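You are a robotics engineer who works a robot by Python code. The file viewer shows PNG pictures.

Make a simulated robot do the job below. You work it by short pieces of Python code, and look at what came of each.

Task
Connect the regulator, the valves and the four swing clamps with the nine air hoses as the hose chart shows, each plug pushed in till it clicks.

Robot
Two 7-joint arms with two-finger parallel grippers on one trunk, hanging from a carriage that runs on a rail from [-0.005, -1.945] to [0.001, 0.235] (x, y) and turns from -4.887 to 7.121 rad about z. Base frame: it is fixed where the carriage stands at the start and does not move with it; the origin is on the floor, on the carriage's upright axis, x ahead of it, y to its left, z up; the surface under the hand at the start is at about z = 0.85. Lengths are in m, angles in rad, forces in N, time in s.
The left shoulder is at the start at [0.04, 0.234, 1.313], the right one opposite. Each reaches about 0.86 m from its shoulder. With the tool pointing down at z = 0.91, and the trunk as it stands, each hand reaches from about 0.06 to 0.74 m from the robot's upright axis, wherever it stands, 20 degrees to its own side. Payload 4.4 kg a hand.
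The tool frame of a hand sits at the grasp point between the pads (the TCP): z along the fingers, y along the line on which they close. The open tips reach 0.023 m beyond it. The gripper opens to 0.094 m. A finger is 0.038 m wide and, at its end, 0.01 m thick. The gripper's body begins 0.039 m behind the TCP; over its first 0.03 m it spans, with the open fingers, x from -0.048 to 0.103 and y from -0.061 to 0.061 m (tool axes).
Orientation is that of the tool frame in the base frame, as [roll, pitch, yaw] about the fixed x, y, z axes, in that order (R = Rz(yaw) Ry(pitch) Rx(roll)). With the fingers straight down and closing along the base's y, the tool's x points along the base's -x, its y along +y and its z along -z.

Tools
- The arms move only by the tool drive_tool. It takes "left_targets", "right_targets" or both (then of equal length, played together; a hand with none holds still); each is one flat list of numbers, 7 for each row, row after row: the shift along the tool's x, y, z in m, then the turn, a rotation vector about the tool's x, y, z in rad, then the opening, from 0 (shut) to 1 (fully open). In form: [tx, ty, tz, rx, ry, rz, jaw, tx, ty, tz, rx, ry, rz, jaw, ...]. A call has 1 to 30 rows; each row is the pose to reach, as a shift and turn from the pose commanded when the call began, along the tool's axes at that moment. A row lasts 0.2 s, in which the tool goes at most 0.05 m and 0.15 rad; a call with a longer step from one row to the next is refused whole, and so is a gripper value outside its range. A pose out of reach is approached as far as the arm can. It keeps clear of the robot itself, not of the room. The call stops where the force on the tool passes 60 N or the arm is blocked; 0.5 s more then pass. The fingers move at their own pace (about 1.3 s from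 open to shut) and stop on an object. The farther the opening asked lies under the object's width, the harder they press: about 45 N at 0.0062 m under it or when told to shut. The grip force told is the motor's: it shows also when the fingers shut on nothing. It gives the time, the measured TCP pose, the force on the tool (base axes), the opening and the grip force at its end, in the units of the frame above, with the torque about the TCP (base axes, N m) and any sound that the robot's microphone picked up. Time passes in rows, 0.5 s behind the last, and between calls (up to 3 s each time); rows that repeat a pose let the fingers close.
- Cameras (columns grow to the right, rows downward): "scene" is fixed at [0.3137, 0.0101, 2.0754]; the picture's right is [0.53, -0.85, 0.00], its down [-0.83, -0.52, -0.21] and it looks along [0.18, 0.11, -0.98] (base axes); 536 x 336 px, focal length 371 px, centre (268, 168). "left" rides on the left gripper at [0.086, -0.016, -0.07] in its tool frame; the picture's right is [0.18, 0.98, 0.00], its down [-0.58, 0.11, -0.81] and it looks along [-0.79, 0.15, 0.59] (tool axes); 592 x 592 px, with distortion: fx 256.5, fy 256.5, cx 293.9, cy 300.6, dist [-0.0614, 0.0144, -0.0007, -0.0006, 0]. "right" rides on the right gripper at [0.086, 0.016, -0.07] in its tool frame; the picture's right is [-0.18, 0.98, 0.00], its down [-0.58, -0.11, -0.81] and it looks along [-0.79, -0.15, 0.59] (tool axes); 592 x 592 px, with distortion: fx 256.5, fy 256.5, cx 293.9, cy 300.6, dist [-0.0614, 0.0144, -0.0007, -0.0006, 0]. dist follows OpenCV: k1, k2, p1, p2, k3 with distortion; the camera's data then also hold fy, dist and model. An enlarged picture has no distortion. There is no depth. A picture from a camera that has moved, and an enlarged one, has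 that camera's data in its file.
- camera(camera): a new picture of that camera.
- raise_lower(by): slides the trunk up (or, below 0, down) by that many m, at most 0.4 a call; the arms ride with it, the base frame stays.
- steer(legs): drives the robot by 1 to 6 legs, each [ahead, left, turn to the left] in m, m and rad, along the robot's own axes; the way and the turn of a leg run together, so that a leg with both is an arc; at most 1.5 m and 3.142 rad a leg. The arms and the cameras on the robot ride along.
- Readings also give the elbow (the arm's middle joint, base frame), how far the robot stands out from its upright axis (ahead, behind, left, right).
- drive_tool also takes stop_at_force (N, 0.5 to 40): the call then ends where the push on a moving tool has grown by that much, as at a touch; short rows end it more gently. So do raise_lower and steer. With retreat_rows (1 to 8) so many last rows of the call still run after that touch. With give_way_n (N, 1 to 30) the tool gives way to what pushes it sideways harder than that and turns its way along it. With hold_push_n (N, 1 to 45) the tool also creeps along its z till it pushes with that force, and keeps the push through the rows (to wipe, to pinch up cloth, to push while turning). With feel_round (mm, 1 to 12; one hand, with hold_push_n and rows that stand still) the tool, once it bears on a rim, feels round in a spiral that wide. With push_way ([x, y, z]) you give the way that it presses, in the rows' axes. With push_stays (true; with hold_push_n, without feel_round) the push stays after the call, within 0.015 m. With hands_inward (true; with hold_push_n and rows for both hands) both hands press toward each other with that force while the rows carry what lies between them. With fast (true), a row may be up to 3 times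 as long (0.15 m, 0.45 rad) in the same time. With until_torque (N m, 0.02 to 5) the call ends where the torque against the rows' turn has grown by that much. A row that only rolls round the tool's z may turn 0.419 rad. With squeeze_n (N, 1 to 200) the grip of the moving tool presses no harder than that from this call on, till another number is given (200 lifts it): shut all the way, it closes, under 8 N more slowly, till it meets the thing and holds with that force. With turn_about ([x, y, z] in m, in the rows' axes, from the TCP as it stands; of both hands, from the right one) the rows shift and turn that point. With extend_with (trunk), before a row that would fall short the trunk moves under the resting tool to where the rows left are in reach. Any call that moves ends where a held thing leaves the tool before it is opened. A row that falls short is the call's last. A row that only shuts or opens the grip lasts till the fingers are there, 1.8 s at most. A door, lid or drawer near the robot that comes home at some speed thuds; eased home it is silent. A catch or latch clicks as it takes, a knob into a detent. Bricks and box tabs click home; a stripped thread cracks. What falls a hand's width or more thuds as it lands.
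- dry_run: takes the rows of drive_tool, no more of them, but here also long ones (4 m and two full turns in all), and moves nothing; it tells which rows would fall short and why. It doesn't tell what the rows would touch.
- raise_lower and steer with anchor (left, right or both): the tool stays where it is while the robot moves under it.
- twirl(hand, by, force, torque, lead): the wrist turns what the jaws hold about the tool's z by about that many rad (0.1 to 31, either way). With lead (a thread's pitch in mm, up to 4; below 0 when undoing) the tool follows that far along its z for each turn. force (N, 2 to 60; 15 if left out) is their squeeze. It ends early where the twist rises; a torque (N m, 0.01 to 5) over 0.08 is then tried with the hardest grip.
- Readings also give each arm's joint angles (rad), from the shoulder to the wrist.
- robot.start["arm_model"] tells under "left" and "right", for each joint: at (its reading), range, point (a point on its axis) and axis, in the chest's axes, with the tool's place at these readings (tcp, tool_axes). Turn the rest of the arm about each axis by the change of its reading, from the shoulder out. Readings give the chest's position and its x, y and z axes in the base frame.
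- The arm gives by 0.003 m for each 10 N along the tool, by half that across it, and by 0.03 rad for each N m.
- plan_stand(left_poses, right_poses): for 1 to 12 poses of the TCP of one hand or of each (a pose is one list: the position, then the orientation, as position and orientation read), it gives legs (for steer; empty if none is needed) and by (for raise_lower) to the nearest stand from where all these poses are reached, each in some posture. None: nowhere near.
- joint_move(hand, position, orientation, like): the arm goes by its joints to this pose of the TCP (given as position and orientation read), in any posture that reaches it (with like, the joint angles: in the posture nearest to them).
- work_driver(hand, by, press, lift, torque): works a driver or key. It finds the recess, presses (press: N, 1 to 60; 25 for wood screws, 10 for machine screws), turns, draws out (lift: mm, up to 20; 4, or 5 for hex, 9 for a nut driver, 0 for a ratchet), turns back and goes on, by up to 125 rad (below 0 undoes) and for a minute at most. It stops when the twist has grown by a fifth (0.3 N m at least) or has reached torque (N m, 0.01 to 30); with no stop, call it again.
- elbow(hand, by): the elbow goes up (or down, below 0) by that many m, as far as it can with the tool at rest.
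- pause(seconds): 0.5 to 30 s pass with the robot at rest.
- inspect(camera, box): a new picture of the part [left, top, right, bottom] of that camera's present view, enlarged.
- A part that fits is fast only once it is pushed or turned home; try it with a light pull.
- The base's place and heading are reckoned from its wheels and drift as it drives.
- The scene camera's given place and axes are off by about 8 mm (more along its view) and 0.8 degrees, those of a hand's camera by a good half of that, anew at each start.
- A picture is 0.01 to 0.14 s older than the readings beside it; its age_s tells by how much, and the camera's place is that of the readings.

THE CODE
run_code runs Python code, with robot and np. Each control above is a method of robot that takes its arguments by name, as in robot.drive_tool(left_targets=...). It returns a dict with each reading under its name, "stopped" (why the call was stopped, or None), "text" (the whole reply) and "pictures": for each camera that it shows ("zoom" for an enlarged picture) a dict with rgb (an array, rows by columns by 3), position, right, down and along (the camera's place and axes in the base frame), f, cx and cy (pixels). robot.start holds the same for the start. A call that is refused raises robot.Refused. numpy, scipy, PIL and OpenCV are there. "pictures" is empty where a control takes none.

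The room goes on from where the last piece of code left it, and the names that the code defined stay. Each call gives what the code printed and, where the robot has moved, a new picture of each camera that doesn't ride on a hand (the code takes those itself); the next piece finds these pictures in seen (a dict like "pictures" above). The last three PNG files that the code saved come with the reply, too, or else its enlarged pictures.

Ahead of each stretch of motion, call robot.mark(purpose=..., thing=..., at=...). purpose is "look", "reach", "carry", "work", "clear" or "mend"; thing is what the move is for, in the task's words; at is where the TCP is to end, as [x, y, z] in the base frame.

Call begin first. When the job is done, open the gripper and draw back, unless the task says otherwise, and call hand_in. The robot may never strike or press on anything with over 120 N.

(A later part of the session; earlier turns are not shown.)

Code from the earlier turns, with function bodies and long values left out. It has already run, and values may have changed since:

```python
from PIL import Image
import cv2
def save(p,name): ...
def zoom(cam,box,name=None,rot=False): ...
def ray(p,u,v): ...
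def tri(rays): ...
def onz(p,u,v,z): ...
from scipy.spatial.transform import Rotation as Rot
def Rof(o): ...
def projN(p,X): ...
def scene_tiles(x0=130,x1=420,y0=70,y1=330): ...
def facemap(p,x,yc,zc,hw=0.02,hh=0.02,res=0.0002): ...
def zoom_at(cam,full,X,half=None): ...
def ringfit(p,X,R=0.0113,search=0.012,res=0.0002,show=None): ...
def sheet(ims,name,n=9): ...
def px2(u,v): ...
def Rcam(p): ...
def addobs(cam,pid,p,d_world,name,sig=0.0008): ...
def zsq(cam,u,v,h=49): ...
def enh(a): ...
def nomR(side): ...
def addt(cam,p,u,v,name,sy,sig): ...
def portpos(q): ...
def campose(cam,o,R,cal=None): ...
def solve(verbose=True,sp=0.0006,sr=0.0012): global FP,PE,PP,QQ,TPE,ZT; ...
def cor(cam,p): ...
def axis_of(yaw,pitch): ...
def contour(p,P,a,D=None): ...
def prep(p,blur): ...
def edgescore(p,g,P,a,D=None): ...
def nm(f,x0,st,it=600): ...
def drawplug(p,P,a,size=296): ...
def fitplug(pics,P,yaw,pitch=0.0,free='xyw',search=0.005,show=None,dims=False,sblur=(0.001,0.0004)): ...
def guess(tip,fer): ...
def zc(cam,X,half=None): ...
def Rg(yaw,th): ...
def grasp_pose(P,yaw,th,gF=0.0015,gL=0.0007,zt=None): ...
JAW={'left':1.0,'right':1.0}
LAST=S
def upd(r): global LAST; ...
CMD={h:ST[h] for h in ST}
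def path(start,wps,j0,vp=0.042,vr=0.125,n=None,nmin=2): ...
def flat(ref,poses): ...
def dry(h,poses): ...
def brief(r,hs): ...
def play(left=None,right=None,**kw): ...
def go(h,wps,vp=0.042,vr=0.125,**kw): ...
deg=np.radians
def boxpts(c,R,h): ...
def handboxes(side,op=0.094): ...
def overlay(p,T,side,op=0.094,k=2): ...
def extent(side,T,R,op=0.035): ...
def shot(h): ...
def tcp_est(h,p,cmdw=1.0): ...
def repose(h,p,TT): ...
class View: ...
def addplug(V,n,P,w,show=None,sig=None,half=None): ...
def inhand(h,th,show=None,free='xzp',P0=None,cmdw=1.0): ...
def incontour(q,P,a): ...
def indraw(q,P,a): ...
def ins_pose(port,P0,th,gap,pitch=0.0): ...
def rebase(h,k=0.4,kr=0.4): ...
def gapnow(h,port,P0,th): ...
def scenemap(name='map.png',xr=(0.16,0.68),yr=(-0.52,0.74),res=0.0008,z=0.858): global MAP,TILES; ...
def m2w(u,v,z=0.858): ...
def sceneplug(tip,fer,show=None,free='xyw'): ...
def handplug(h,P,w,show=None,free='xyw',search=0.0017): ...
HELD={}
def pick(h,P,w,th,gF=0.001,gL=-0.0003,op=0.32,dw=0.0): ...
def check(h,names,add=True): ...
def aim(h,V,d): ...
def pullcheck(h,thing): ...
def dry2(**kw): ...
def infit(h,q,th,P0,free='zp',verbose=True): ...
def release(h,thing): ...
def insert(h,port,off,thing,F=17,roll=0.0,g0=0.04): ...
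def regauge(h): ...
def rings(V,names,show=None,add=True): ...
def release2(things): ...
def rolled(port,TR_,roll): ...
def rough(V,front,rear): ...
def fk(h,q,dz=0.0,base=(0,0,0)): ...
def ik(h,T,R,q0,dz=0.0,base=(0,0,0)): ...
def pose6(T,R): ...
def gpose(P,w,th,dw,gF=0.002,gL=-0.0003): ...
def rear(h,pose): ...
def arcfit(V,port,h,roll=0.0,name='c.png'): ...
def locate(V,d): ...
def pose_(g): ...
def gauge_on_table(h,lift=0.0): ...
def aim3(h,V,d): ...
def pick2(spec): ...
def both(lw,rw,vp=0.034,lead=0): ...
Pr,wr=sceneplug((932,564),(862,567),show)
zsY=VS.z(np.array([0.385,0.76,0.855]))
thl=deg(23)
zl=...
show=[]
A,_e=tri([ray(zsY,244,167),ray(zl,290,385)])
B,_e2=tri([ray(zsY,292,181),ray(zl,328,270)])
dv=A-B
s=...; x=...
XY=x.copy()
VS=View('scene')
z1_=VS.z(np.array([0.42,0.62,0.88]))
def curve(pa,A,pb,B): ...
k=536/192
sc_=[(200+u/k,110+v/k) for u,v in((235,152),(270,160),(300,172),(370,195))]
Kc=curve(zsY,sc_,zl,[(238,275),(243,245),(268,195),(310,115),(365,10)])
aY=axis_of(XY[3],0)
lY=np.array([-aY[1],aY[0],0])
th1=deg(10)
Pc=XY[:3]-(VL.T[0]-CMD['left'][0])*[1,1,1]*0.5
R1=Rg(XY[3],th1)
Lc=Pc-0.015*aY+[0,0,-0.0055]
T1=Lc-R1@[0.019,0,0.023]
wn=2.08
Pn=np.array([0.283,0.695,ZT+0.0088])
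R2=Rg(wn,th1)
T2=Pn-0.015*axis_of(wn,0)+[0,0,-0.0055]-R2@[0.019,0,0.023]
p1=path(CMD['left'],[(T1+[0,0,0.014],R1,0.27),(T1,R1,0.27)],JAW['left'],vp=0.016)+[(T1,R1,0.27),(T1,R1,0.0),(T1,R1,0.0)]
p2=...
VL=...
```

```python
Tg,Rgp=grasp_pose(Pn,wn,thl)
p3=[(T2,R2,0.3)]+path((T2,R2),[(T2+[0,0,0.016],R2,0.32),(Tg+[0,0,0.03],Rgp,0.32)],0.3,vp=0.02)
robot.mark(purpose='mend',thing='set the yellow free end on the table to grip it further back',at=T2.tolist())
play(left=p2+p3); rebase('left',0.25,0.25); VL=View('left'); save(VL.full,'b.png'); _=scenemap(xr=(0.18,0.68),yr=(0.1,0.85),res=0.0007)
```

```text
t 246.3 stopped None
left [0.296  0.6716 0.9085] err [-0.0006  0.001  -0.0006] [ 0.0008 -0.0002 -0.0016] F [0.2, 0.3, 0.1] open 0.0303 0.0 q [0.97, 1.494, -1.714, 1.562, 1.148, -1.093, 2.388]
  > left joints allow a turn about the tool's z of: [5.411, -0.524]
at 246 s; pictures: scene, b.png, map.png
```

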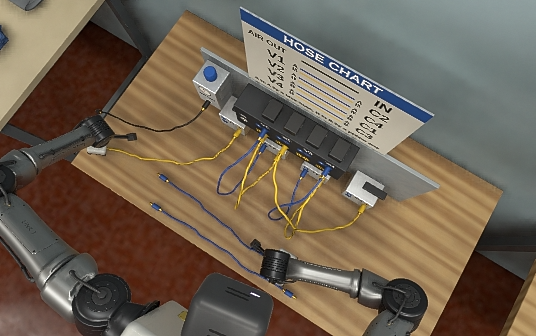

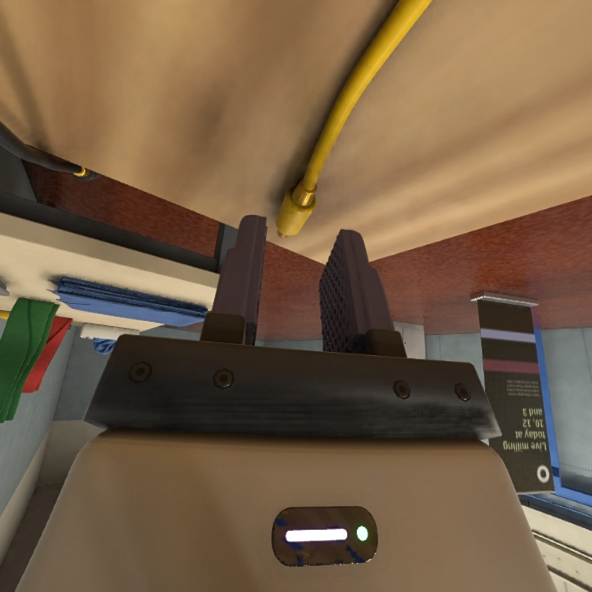

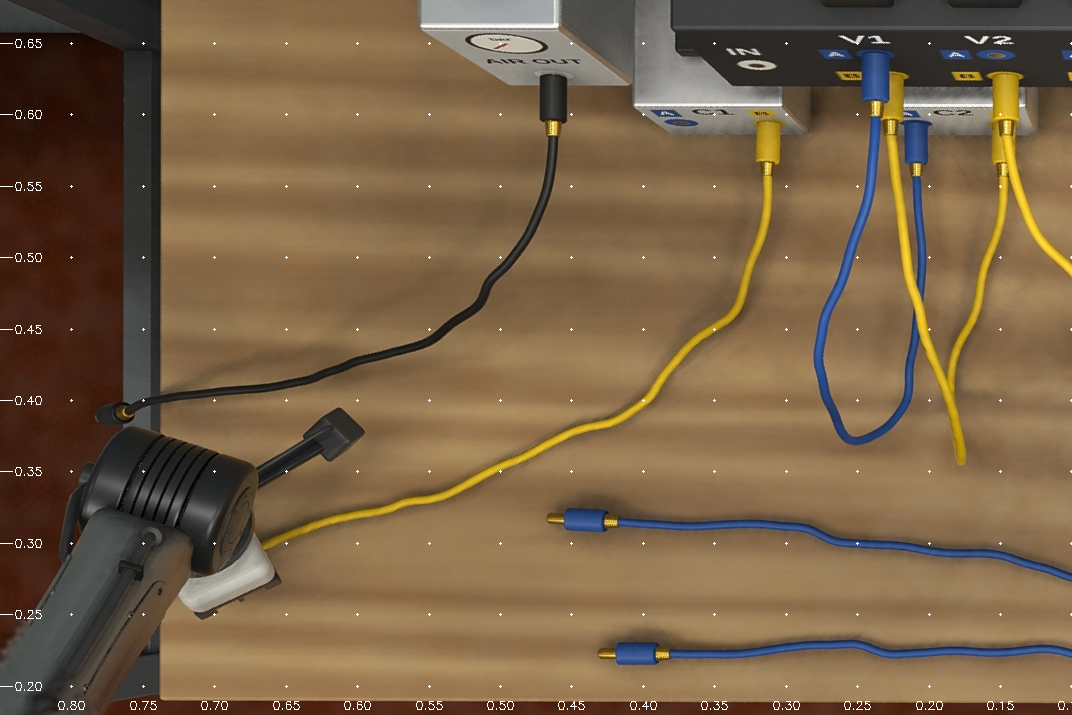

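```python
show=[]; VS=View('scene'); Kg=np.array([0.389,0.79,0.822]); zsK=VS.z(Kg); zlK=VL.z(Kg,50)
Image.fromarray(np.vstack([np.pad(enh(zsK['rgb']),((0,0),(0,56),(0,0))),enh(zlK['rgb'])])).save('b.png')
P2,w2=handplug('left',*rough(VL,(288,234),(299,207)),show,search=0.005)
pc=VL.z(P2-0.01*axis_of(w2,0),50); x,s=fitplug([pc],P2,w2,free='xyzwp',search=0,sblur=(0.0003,0.00012),show=show); print(x[:5],s); sheet(show,'a.png',2)
```

```text
hand fit [0.2838 0.7003 0.8579 1.9496 0.    ] [-0.4911  1.735   0.    ] -0.08 2.19 pose-cmd [-0.1194  0.2971 -0.4538]
[0.2834 0.7009 0.8575 1.9475 0.0024] 2.247061818285719
at 246 s; pictures: b.png, a.png
```

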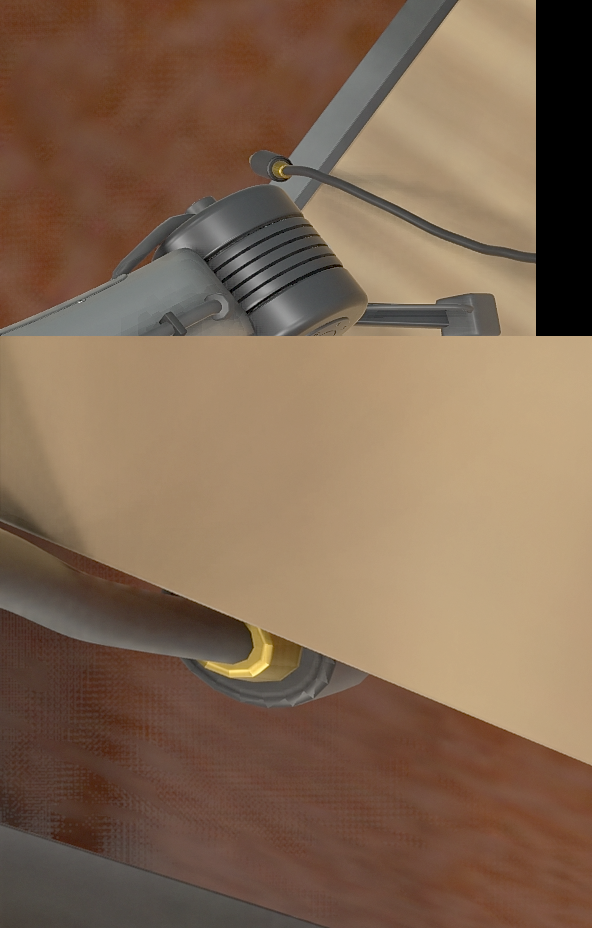

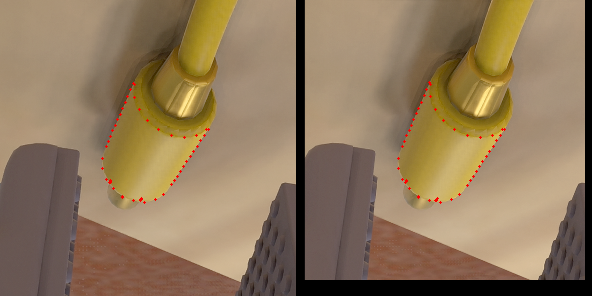

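```python
robot.mark(purpose='reach',thing='free end of the yellow hose in C1 B, for V3 B',at=grasp_pose(P2,w2,thl)[0].tolist())
X=pick2({'left':(P2-(VL.T[0]-CMD['left'][0])*[1,1,0],w2,thl,0.002,0.3,0.0)}); H=HELD['left']; x=X['left']
ahead=x[0]-0.019*np.cos(thl)-0.023*np.sin(thl)
if 0.0125<LAST['left_opening']<0.016 and abs(x[4])<0.025 and ahead>0.0008:
    H['P']=x[:3].copy(); T,R=CMD['left']; Ti,Ri=ins_pose('V3B',H['P'],thl,0.04)
    wps=[(T+[0.012,-0.025,0.05],R,0),(np.array([0.35,0.48,1.08]),Rg(1.3,deg(20)),0),(np.array([0.41,0.27,1.17]),Rg(0.6,deg(20)),0),(np.array([0.47,0.11,1.15]),Rg(0.15,thl),0),(Ti+[-0.004,0.003,0.03],Ri,0),(Ti,Ri,0)]
    pp=path(CMD['left'],wps,0,vp=0.036); print([round(float(np.linalg.norm(rear('left',a)-PP['C1B']+[0.037,0,0])),3) for a in pp])
    if dry2(left=pp):
        robot.mark(purpose='carry',thing='yellow hose from C1 B to V3 B',at=ins_pose('V3B',H['P'],thl,0.0)[0].tolist())
        play(left=pp); rebase('left',0.25,0.25)
        V,d=check('left',['IN','C4A','C1A','V2A']); x=regauge('left'); dd=arcfit(V,'V3B','left'); print('pose-cmd',(V.T[0]-CMD['left'][0])*1000)
```

```text
t 248.7 stopped None
left [0.2949 0.6728 0.8777] err [ 0.0005 -0.0007 -0.0004] [-0.0006  0.0003  0.0042] F [-0.3, -1.0, 4.7] open 0.0144 45.1 q [0.916, 1.454, -1.74, 1.518, 1.094, -0.984, 2.327]
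  > left joints allow a turn about the tool's z of: [5.236, -0.698]
left
0.002 low end off table mm -0.48 pitch 0.005
0 low end off table mm 0.18 pitch -0.006
-0.002 low end off table mm 0.74 pitch -0.008
-0.004 low end off table mm 1.3 pitch -0.019
in hand [0.     0.     0.2658] yaw,pitch [ 0.     -0.0033] 2.01
dx 0.0004679469729054684 ahead of F mm 2.467946972905468
[0.436, 0.423, 0.405, 0.387, 0.37, 0.354, 0.339, 0.326, 0.315, 0.306, 0.3, 0.298, 0.298, 0.299, 0.301, 0.301, 0.301, 0.304, 0.309, 0.315, 0.321, 0.317, 0.307, 0.294, 0.284, 0.28]
every row is in reach
t 254.3 stopped None
left [0.5165 0.0586 1.042 ] err [-0.0009 -0.0009  0.0014] [-0.0033 -0.0036  0.0009] F [-0.4, -0.1, -0.2] open 0.0144 45.2 q [1.278, 0.469, -1.569, 1.878, 0.88, -1.464, 1.445]
  > left joints allow a turn about the tool's z of: [4.887, -2.618]
pose-cmd [-0.3459 -0.0806  0.4036] [-0.0022 -0.0018  0.001 ]
IN [ 0.     -0.9626 -0.7295] [0.011 0.011 7.031] 
C4A [ 0.     -1.5894 -1.468 ] [0.0113 0.0109 1.4581] left out
V2A [0.    0.302 3.75 ] [0.011  0.0119 0.6342] left out
in hand [0.     0.     0.0653] yaw,pitch [0.     0.0044] 2.05
arc V3B [ 0.     -0.8138 -0.6498] 5.23
pose-cmd [-0.3459 -0.0806  0.4036]
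at 258 s; pictures: scene, b.png, a.png, c.png
```

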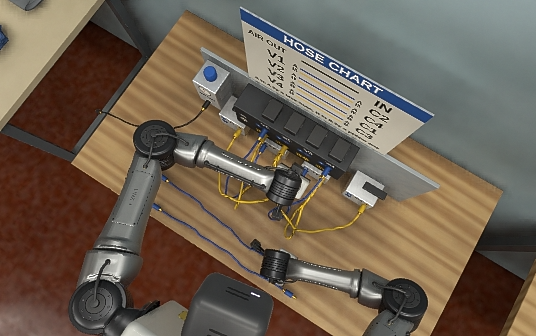

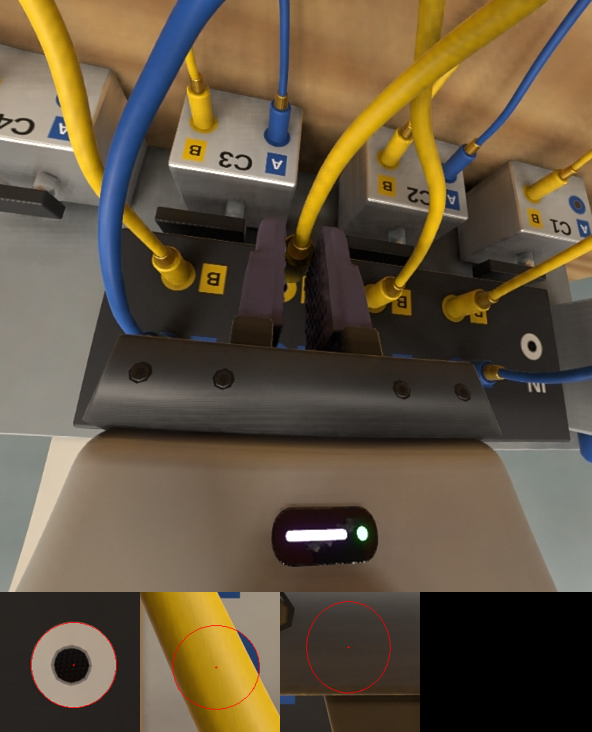

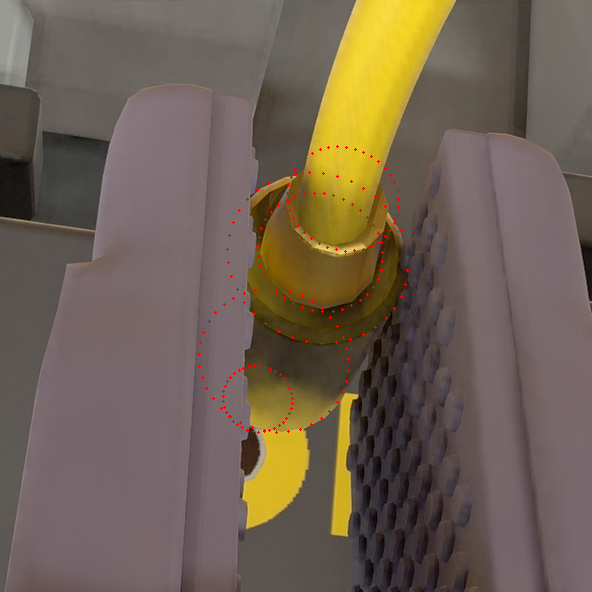

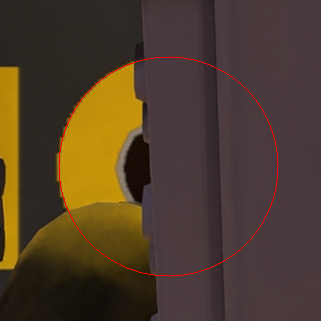

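```python
H['P']=x[:3].copy()
ok=insert('left','V3B',np.array([0.0003,-0.0007,-0.001]),'yellow hose plug into V3 B',F=19); print(ok)
_=scenemap(xr=(0.18,0.68),yr=(-0.4,0.55),res=0.0007)
```

```text
t 260.9 stopped None
left [0.5565 0.0585 1.0401] err [-0.0074 -0.0002  0.0006] [-0.0015  0.0054 -0.0003] F [-14.1, 0.8, 2.9] open 0.0144 45.0 q [1.286, 0.433, -1.545, 1.723, 0.916, -1.412, 1.332]
  > left joints allow a turn about the tool's z of: [4.712, -2.793]
  > heard: snap
gap mm 1.2 torque [0.08, 0.15, 0.0]
t 261.7 stopped None
left [0.5562 0.0585 1.0397] err [ 0.0015 -0.0002  0.0006] [-0.0033 -0.0076  0.0031] F [6.4, -1.3, -2.9] open 0.0144 44.6 q [1.293, 0.438, -1.566, 1.738, 0.908, -1.401, 1.356]
  > left joints allow a turn about the tool's z of: [4.712, -2.618]
pull [6.4, -1.3, -2.9] moved mm -0.3
True
at 262 s; pictures: scene, map.png
```

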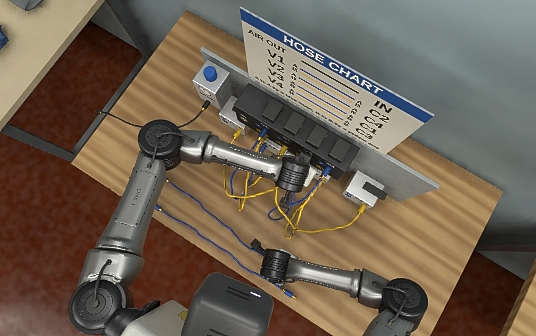

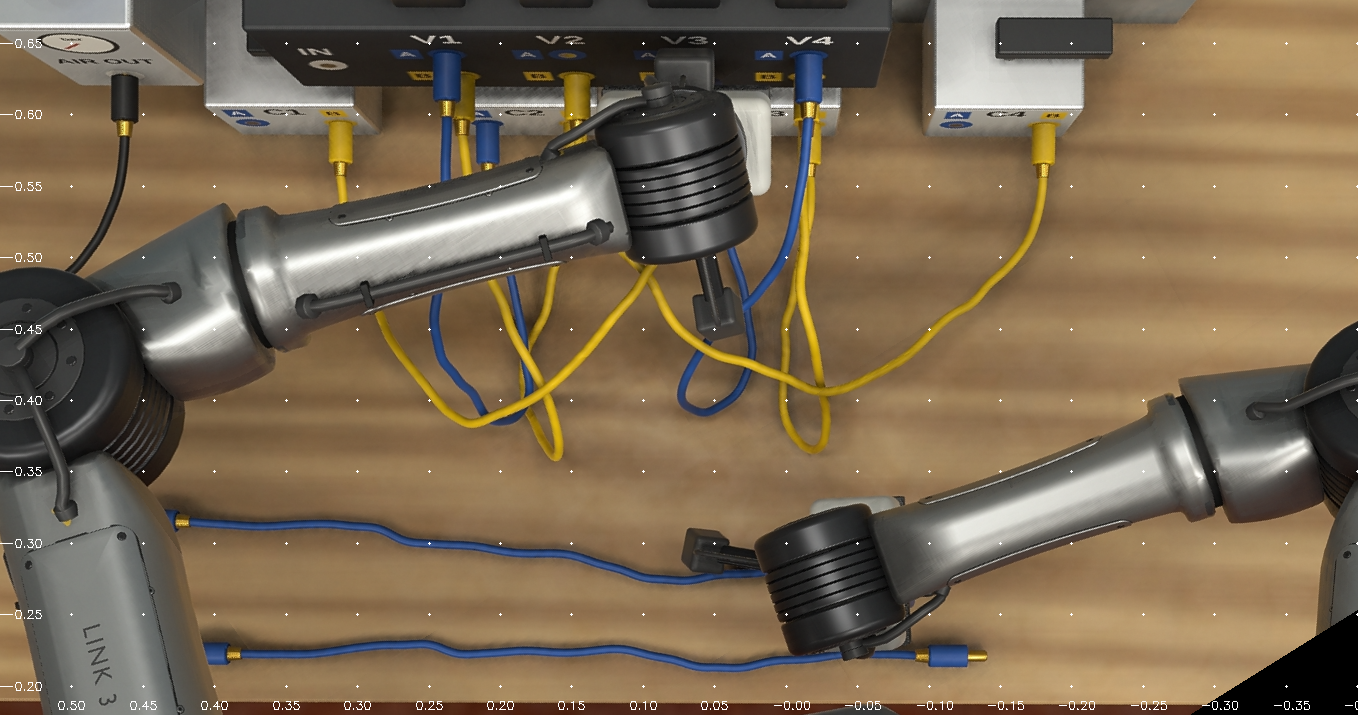

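```python
Pl,wl=np.array([0.3165,0.453,ZT+0.008]),1.55; thl=deg(18); Tl,Rl=grasp_pose(Pl,wl,thl)
T,R=CMD['left']
lp=path((T,R),[(T+[-0.02,0,0.04],R,0.36),(np.array([0.45,0.19,1.13]),Rg(0.4,thl),0.36),(np.array([0.36,0.39,1.03]),Rg(1.15,thl),0.36),(Tl+[0,0,0.032],Rl,0.34)],0.33)
if dry2(left=lp+[(Tl,Rl,0.3)]):
    release2({'left':'yellow hose plug in V3 B'})
    robot.mark(purpose='reach',thing='blue hose for C1 A and V3 A, left plug',at=Tl.tolist())
    play(left=lp); rebase('left',0.25,0.25); show=[]
    Pl2,wl2=handplug('left',Pl,wl,show,search=0.005); VL=View('left')
    pc=VL.z(Pl2-0.01*axis_of(wl2,0),50); x,s=fitplug([pc],Pl2,wl2,free='xyzwp',search=0,sblur=(0.0003,0.00012),show=show); print(x[:5],s)
    Pr2,wr2=handplug('right',Pr,wr,show,search=0.005); VR=View('right')
    pc=VR.z(Pr2-0.01*axis_of(wr2,0),50); x,s=fitplug([pc],Pr2,wr2,free='xyzwp',search=0,sblur=(0.0003,0.00012),show=show); print(x[:5],s)
    Image.fromarray(np.hstack([VL.full['rgb'],VR.full['rgb']])).save('b.png'); sheet(show,'a.png',4)
```

```text
every row is in reach
t 262.5 stopped None
left [0.5563 0.0586 1.0398] err [-0.001  -0.0001  0.0007] [-0.0033  0.0004 -0.0011] F [0.6, 0.1, 0.7] open 0.0314 0.1 q [1.295, 0.436, -1.562, 1.733, 0.916, -1.403, 1.347]
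  > left joints allow a turn about the tool's z of: [4.712, -2.618]
t 266.5 stopped None
left [0.3149 0.4258 0.9108] err [-0.001  -0.0005  0.0005] [-0.0012 -0.0005  0.0004] F [-0.2, 0.3, 0.1] open 0.0323 0.1 q [0.853, 1.316, -1.6, 2.119, 0.798, -1.333, 2.576]
  > left joints allow a turn about the tool's z of: [5.76, -0.349]
hand fit [0.3154 0.4524 0.8579 1.5231 0.    ] [-1.0514 -0.5807  0.    ] -0.027 2.18 pose-cmd [-0.3984 -0.3227  0.1184]
[ 0.3154  0.4532  0.8573  1.5253 -0.0119] 2.2043484289578426
hand fit [ 0.2843 -0.0881  0.8579 -1.5272  0.    ] [-0.7469  0.0522  0.    ] -0.001 2.01 pose-cmd [-0.7928  0.4718 -0.0243]
[ 0.2843 -0.0894  0.8569 -1.5294 -0.011 ] 2.118919090520293
at 267 s; pictures: scene, b.png, a.png
```

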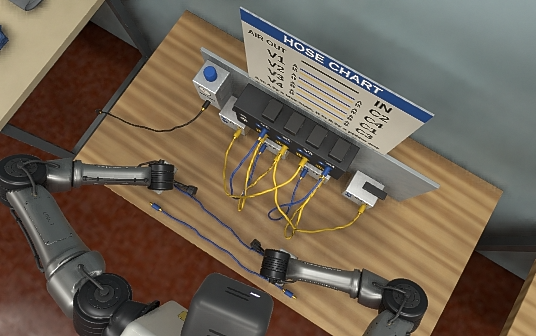

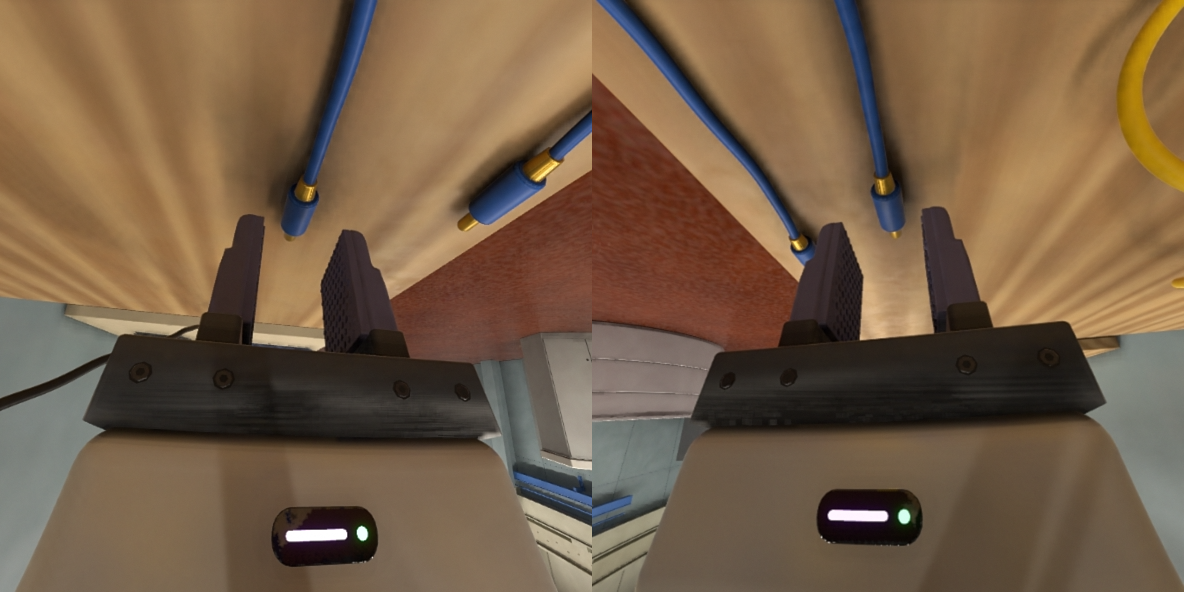

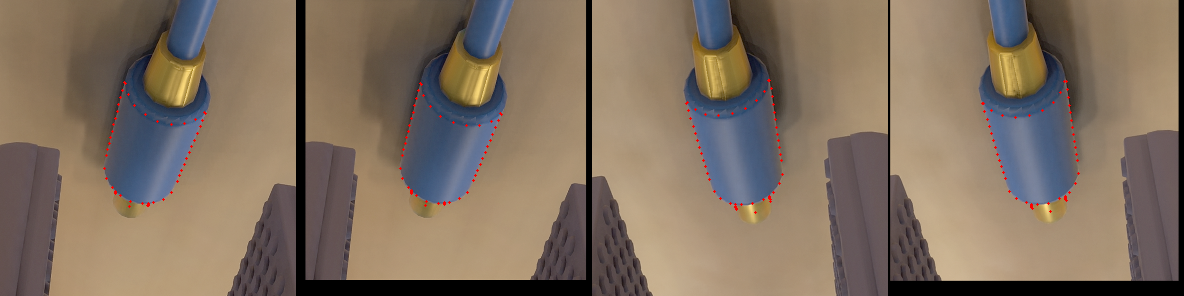

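```python
import inspect as _i
scenemap()
a=View('left'); b=View('right'); Image.fromarray(np.hstack([a.full['rgb'],b.full['rgb']])).save('b.png')
print(Pl2,wl2,Pr2,wr2)
```

```text
[0.3154 0.4524 0.8579] 1.5231184392312964 [ 0.2843 -0.0881  0.8579] -1.5272002062971486
at 267 s; pictures: map.png, b.png
```

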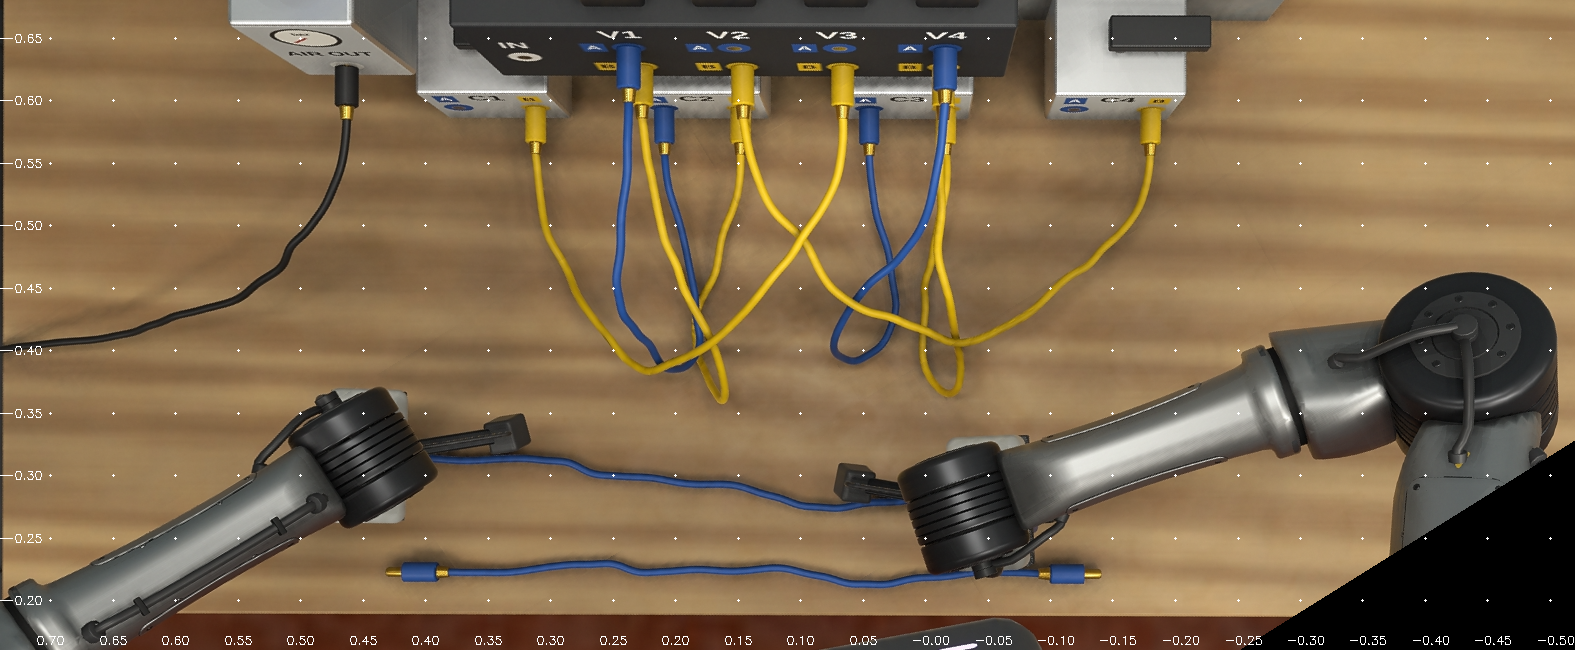

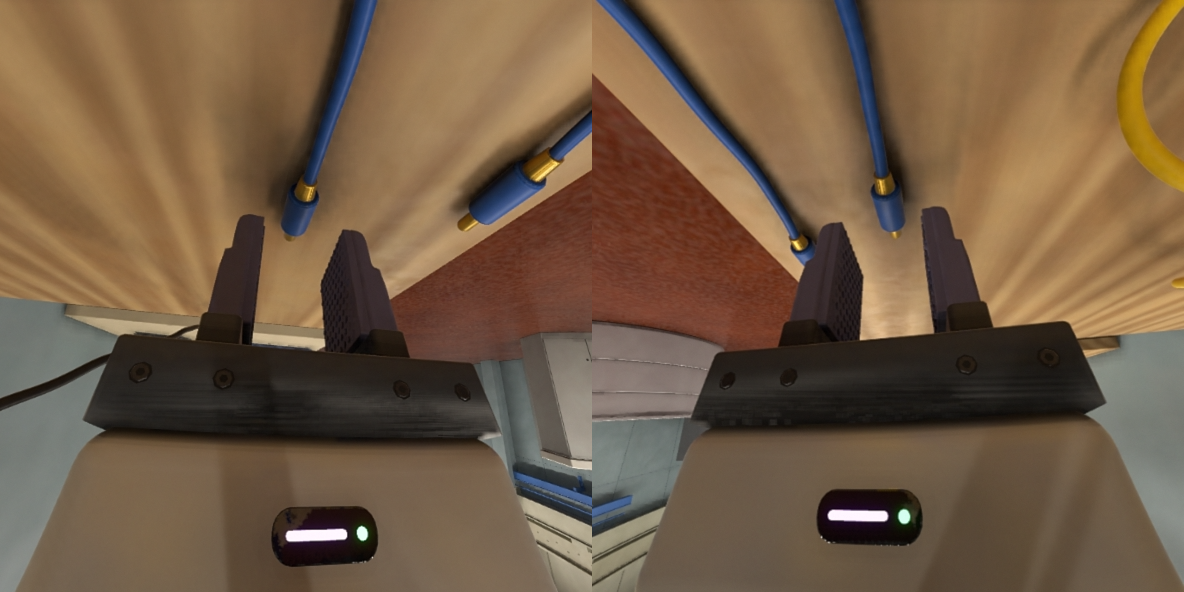

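```python
robot.mark(purpose='reach',thing='both plugs of the blue hose for C1 A and V3 A',at=gpose(Pl2,wl2,deg(18),0,0.0025)[0].tolist())
X=pick2({'left':(Pl2-(VL.T[0]-CMD['left'][0])*[1,1,0],wl2,deg(18),0.0025,0.3,0.0),'right':(Pr2-(VR.T[0]-CMD['right'][0])*[1,1,0],wr2,deg(14),0.003,0.3,0.0)})
print(X,HELD)
```

```text
t 269.2 stopped None
left [0.3157 0.4253 0.8781] err [0.0012 0.0002 0.0008] [-0.0001  0.0006  0.0007] F [-0.2, -0.3, 0.8] open 0.014 44.7 q [0.803, 1.267, -1.618, 2.051, 0.744, -1.281, 2.576]
right [ 0.2836 -0.0619  0.8766] err [-0.0003 -0.0003  0.0001] [-0.0008  0.0035  0.0017] F [0.2, 0.5, 0.5] open 0.0141 44.8 q [1.079, 0.321, -1.979, 2.016, -2.19, 1.557, 0.258]
  > left joints allow a turn about the tool's z of: [5.76, -0.524]
  > right joints allow a turn about the tool's z of: [3.142, -3.491]
left
0.002 low end off table mm -2.01 pitch 0.048
0 low end off table mm -0.21 pitch -0.013
-0.002 low end off table mm 0.2 pitch 0.015
-0.004 low end off table mm 1.32 pitch -0.001
in hand [ 0.     0.    -0.324] yaw,pitch [ 0.     -0.0099] 1.84
dx -0.0013150164340937375 ahead of F mm 1.18498356590626
right
0.002 low end off table mm -0.68 pitch 0.003
0 low end off table mm 0.23 pitch -0.003
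-0.002 low end off table mm 1.01 pitch -0.014
-0.004 low end off table mm 1.83 pitch -0.028
in hand [0.     0.     0.2546] yaw,pitch [0.     0.0005] 2.32
dx 0.0004338962616035181 ahead of F mm 3.4338962616035205
{'left': array([ 0.0264,  0.    , -0.0198,  0.    , -0.0099]), 'right': array([ 0.0274,  0.    , -0.0192,  0.    ,  0.0005])} {'left': {'th': np.float64(0.3141592653589793), 'pitch': 0.0, 'P': array([ 0.0277,  0.    , -0.02  ])}, 'right': {'th': np.float64(0.24434609527920614), 'pitch': 0.0, 'P': array([ 0.027 ,  0.    , -0.0192])}}
at 269 s; pictures: scene, a.png
```

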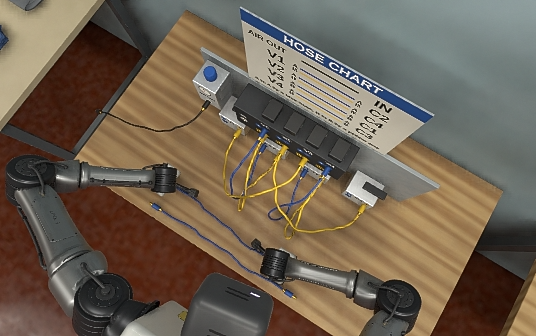

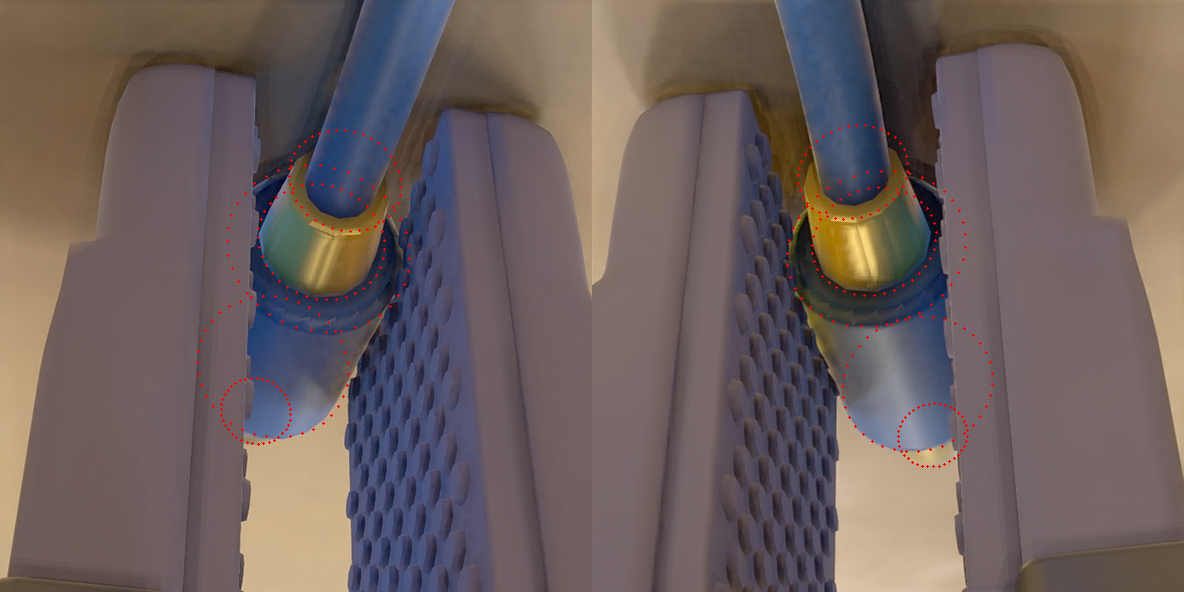

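```python
HELD['left']['P']=np.array([0.0266,0,-0.0198]); HELD['right']['P']=X['right'][:3].copy()
ROLL=deg(17)
Tl,Rl=rolled('C1A',ins_pose('C1A',HELD['left']['P'],deg(18),0.04),ROLL); print(Tl)
Rx=lambda r: Rot.from_rotvec([r,0,0]).as_matrix()
L0,R0=CMD['left'],CMD['right']
lw=[(L0[0]+[0.002,-0.012,0.035],Rg(1.45,deg(18)),0),(np.array([0.345,0.385,0.945]),Rx(deg(5))@Rg(0.85,deg(18)),0),(np.array([0.41,0.36,0.935]),Rx(deg(14))@Rg(0.2,deg(18)),0),(Tl+[-0.05,0,0.006],Rl,0),(Tl,Rl,0)]
rw=[(R0[0]+[0.002,0.012,0.04],Rg(-1.45,deg(14)),0),(np.array([0.30,-0.01,1.0]),Rg(-0.95,deg(14)),0),(np.array([0.335,0.04,1.085]),Rg(-0.5,deg(14)),0),(np.array([0.375,0.07,1.12]),Rg(-0.25,deg(14)),0),(np.array([0.40,0.085,1.125]),Rg(-0.15,deg(14)),0)]
lp,rp=both(lw,rw); dry2(left=lp,right=rp)
```

```text
[0.5206 0.3582 0.9088]
17 span 0.468 [0.46, 0.444, 0.43, 0.418, 0.408, 0.4, 0.391, 0.382, 0.373, 0.366, 0.36, 0.357, 0.357, 0.366, 0.372, 0.372, 0.372]
every row is in reach
at 269 s; pictures: scene
```

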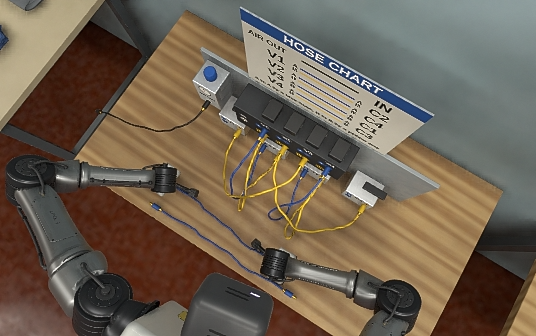

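```python
robot.mark(purpose='carry',thing='blue hose plug to C1 A',at=Tl.tolist())
r=play(left=lp,right=rp); rebase('left',0.25,0.25); rebase('right',0.25,0.25)
V,d=check('left',['C1B','OUT','IN'])
da=arcfit(V,'C1A','left')
```

```text
t 273.2 stopped None
left [0.5214 0.3581 0.9099] err [ 0.0008 -0.0001  0.0011] [-0.0033  0.0003 -0.002 ] F [-0.1, -0.9, -0.5] open 0.0139 45.1 q [1.145, 0.932, -1.733, 1.705, 0.756, -1.171, 1.018]
right [0.4008 0.0857 1.1256] err [0.0008 0.0007 0.0006] [-0.0032  0.0019 -0.0025] F [-0.6, 0.0, -0.2] open 0.0142 45.3 q [1.595, 0.066, -1.689, 1.901, -1.806, 1.555, -1.14]
  > left joints allow a turn about the tool's z of: [4.363, -3.491]
  > right joints allow a turn about the tool's z of: [4.189, -1.92]
pose-cmd [0.1691 0.0084 0.0876] [-0.0023  0.0002 -0.0019]
C1B [ 0.     -0.2324 -0.5013] [0.0113 0.011  2.616 ] left out
OUT [ 0.     -0.0455  2.278 ] [0.0111 0.0111 0.3833] left out
arc C1A [ 0.     -0.0138 -0.4382] 4.66
at 275 s; pictures: scene, a.png, b.png, c.png
```

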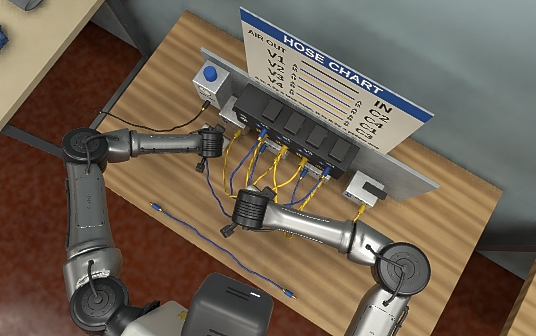

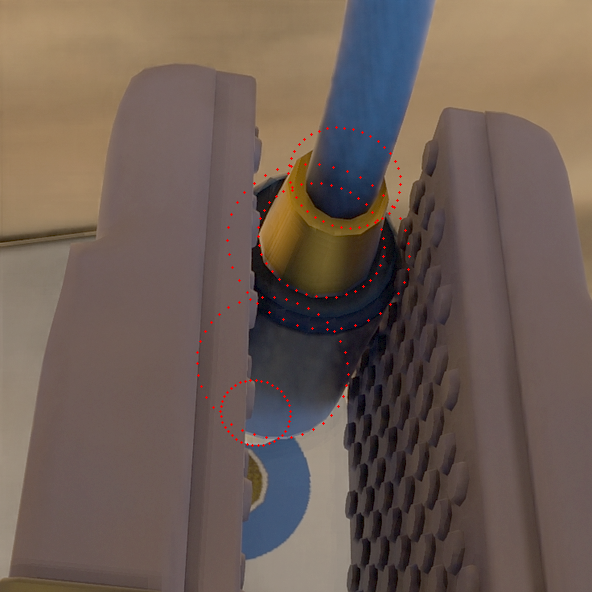

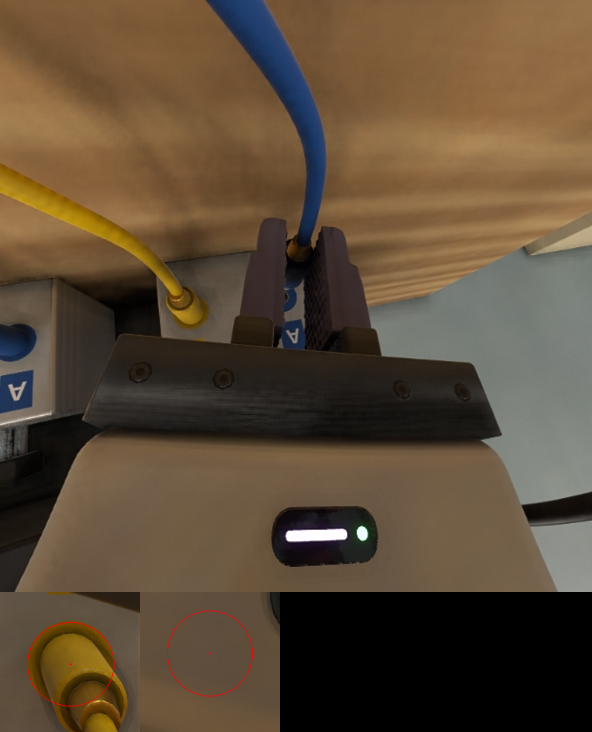

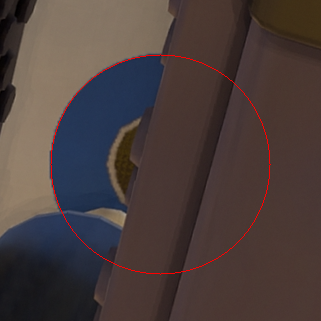

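```python
off=da-(V.T[0]-CMD['left'][0])*[0,1,1]; print(off)
ok=insert('left','C1A',off,'blue hose plug into C1 A',F=19,roll=ROLL); print(ok)
V=View('left'); Image.fromarray(V.full['rgb']).save('b.png')
```

```text
[ 0.     -0.     -0.0005]
t 277.5 stopped None
left [0.5591 0.3582 0.9079] err [-0.0077  0.0001 -0.0004] [0.0016 0.0109 0.0032] F [-14.4, 0.2, 2.7] open 0.014 44.8 q [1.159, 0.852, -1.705, 1.548, 0.819, -1.155, 0.929]
  > left joints allow a turn about the tool's z of: [4.189, -3.491]
  > heard: snap
gap mm 1.5 torque [0.04, 0.21, 0.17]
t 278.2 stopped None
left [0.559  0.3583 0.9078] err [ 0.0015  0.0002 -0.0001] [0.0025 0.0008 0.0018] F [4.8, 2.6, -2.2] open 0.014 45.3 q [1.171, 0.857, -1.733, 1.562, 0.812, -1.141, 0.953]
  > left joints allow a turn about the tool's z of: [4.189, -3.491]
pull [4.8, 2.6, -2.2] moved mm -0.1
True
at 278 s; pictures: scene, b.png
```

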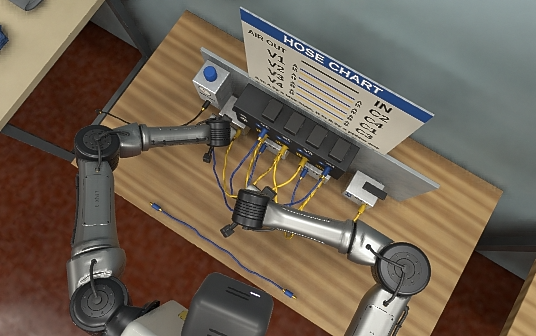

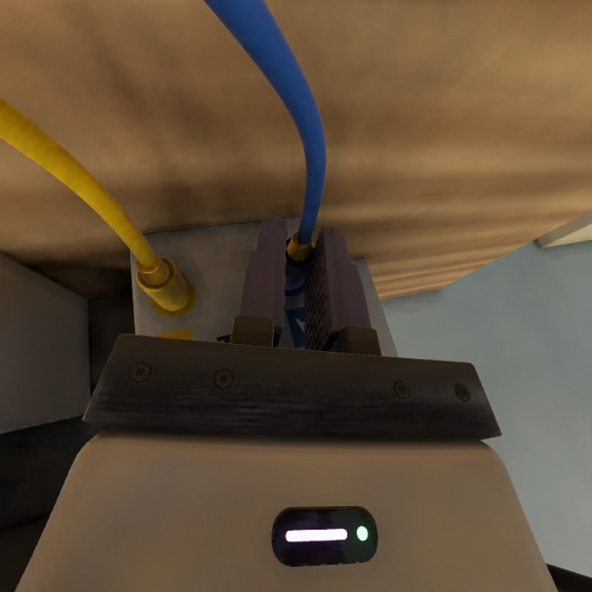

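```python
scenemap(); b=View('right'); Image.fromarray(b.full['rgb']).save('b.png')
```

```text
at 278 s; pictures: map.png, b.png
```

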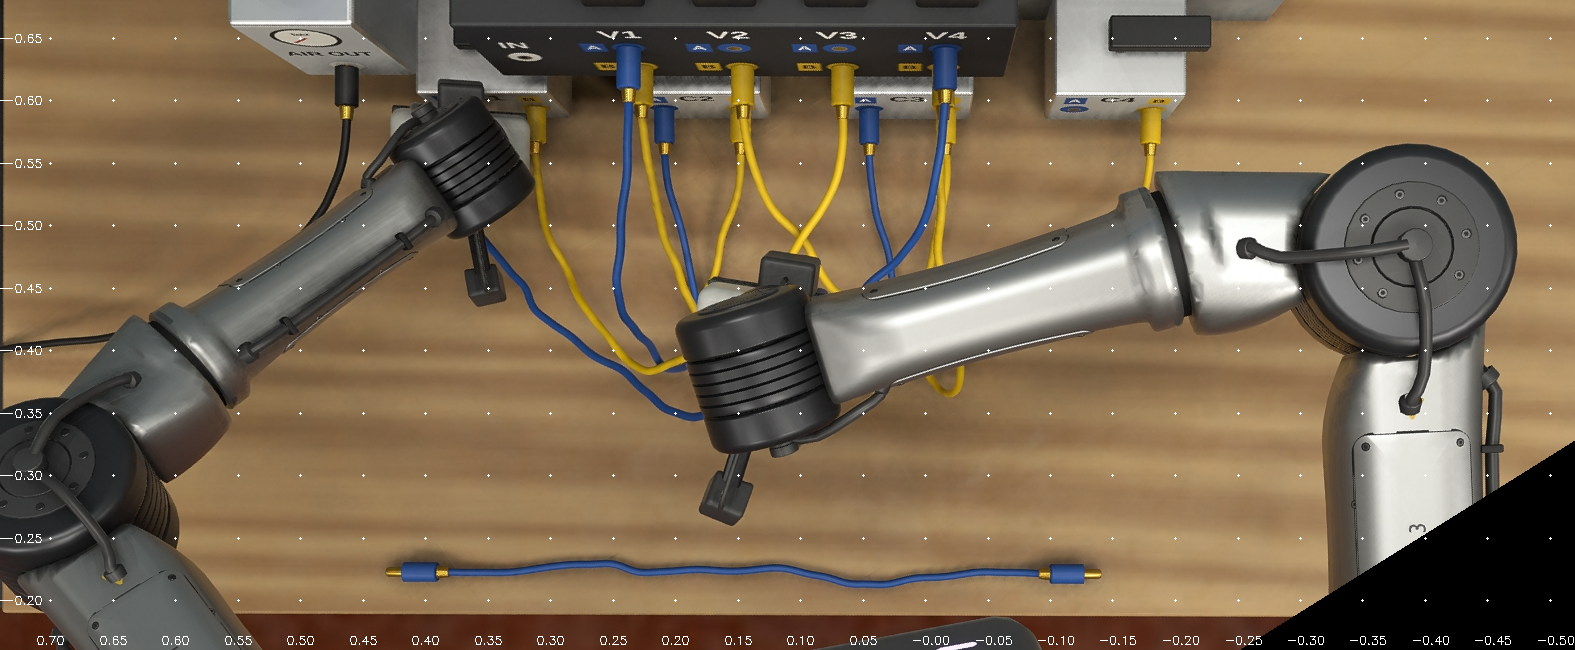

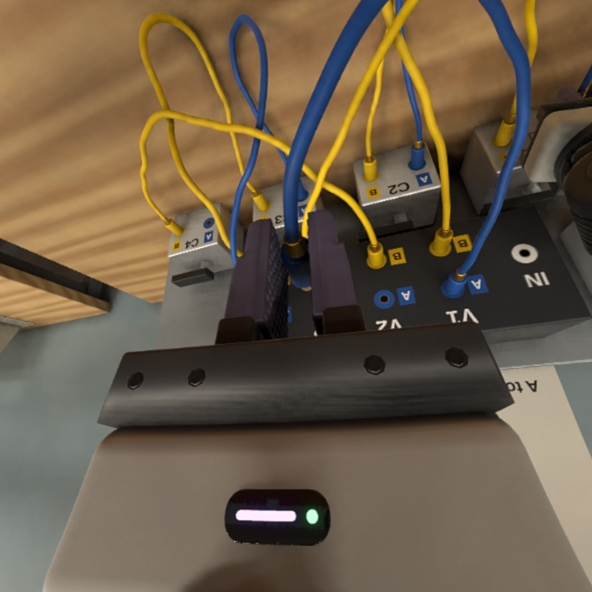

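```python
show=[]
Pl,wl=sceneplug((386,572),(448,573),show); Pr,wr=sceneplug((1101,575),(1040,573),show); sheet(show,'a.png',2)
Tr,Rr_=ins_pose('V3A',HELD['right']['P'],deg(14),0.04)
Th,Rh=gpose(Pl,wl,deg(14),0,0.003); Th=Th+[0,0,0.034]
T0,R0=CMD['left']
lw=[(T0+[-0.018,-0.004,0.035],R0,0.36),(np.array([0.47,0.365,0.975]),Rx(deg(12))@Rg(0.1,deg(18)),0.36),(np.array([0.36,0.39,0.98]),Rx(deg(3))@Rg(0.7,deg(16)),0.35),(np.array([0.26,0.395,0.945]),Rg(1.4,deg(14)),0.34),(Th,Rh,0.34)]
rw=[(np.array([0.45,0.068,1.125]),Rg(-0.05,deg(14)),0),(Tr+[-0.025,0,0.012],Rr_,0),(Tr,Rr_,0)]
lp=path(CMD['left'],lw,0.33,0.036); rp=path(CMD['right'],rw,0,0.016); print(len(lp),len(rp),Tr,Th); dry2(left=lp,right=rp)
```

```text
plug [0.2229 0.4166 0.8579 1.5623 0.    ] 3.35
plug [ 0.2212 -0.1264  0.8579 -1.5754  0.    ] 3.57
18 11 [0.5189 0.0595 1.0888] [0.2226 0.3896 0.9105]
every row is in reach
at 278 s; pictures: scene, a.png
```

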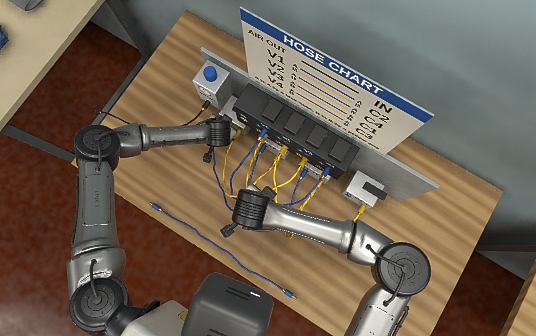

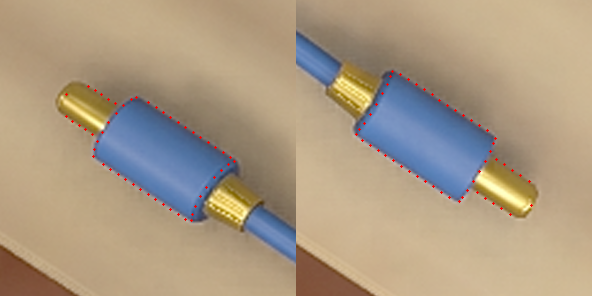

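```python
w=release2({'left':'blue hose plug in C1 A'})
lp=path(CMD['left'],lw,0.33,0.036); rp=[(*CMD['right'],0)]*3+path(CMD['right'],rw,0,n=len(lp)-3)
robot.mark(purpose='carry',thing='blue hose plug to V3 A',at=Tr.tolist())
r=play(left=lp,right=rp); rebase('left',0.25,0.25); rebase('right',0.25,0.25)
V,d=check('right',['V2A','IN'])
da=arcfit(V,'V3A','right')
```

```text
t 279.1 stopped None
left [0.5586 0.3579 0.9075] err [-0.0008 -0.0002 -0.0004] [0.0025 0.0008 0.0018] F [-0.8, 0.9, 0.6] open 0.0309 0.1 q [1.173, 0.857, -1.733, 1.564, 0.812, -1.143, 0.955]
  > left joints allow a turn about the tool's z of: [4.189, -3.491]
t 283.4 stopped None
left [0.2228 0.3906 0.9105] err [0.0002 0.001  0.    ] [ 0.0036 -0.0025 -0.0014] F [-0.3, 0.1, -1.0] open 0.032 0.0 q [0.82, 1.396, -1.775, 2.356, 0.63, -1.295, 2.805]
right [0.5175 0.0602 1.0887] err [-0.0014  0.0007 -0.0001] [ 0.0035 -0.0057 -0.0008] F [-0.4, 0.4, -0.4] open 0.0141 45.2 q [1.545, 0.141, -1.733, 1.606, -1.855, 1.386, -1.621]
  > left joints allow a turn about the tool's z of: [5.934, -0.175]
  > right joints allow a turn about the tool's z of: [5.061, -1.396]
pose-cmd [-0.4673  0.594  -0.1519] [ 0.0023 -0.0033 -0.0013]
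V2A [ 0.     -0.0261 -0.0018] [0.0111 0.0111 4.3562] 
arc V3A [ 0.     -0.1935 -0.038 ] 3.58
at 283 s; pictures: scene, a.png, b.png, c.png
```

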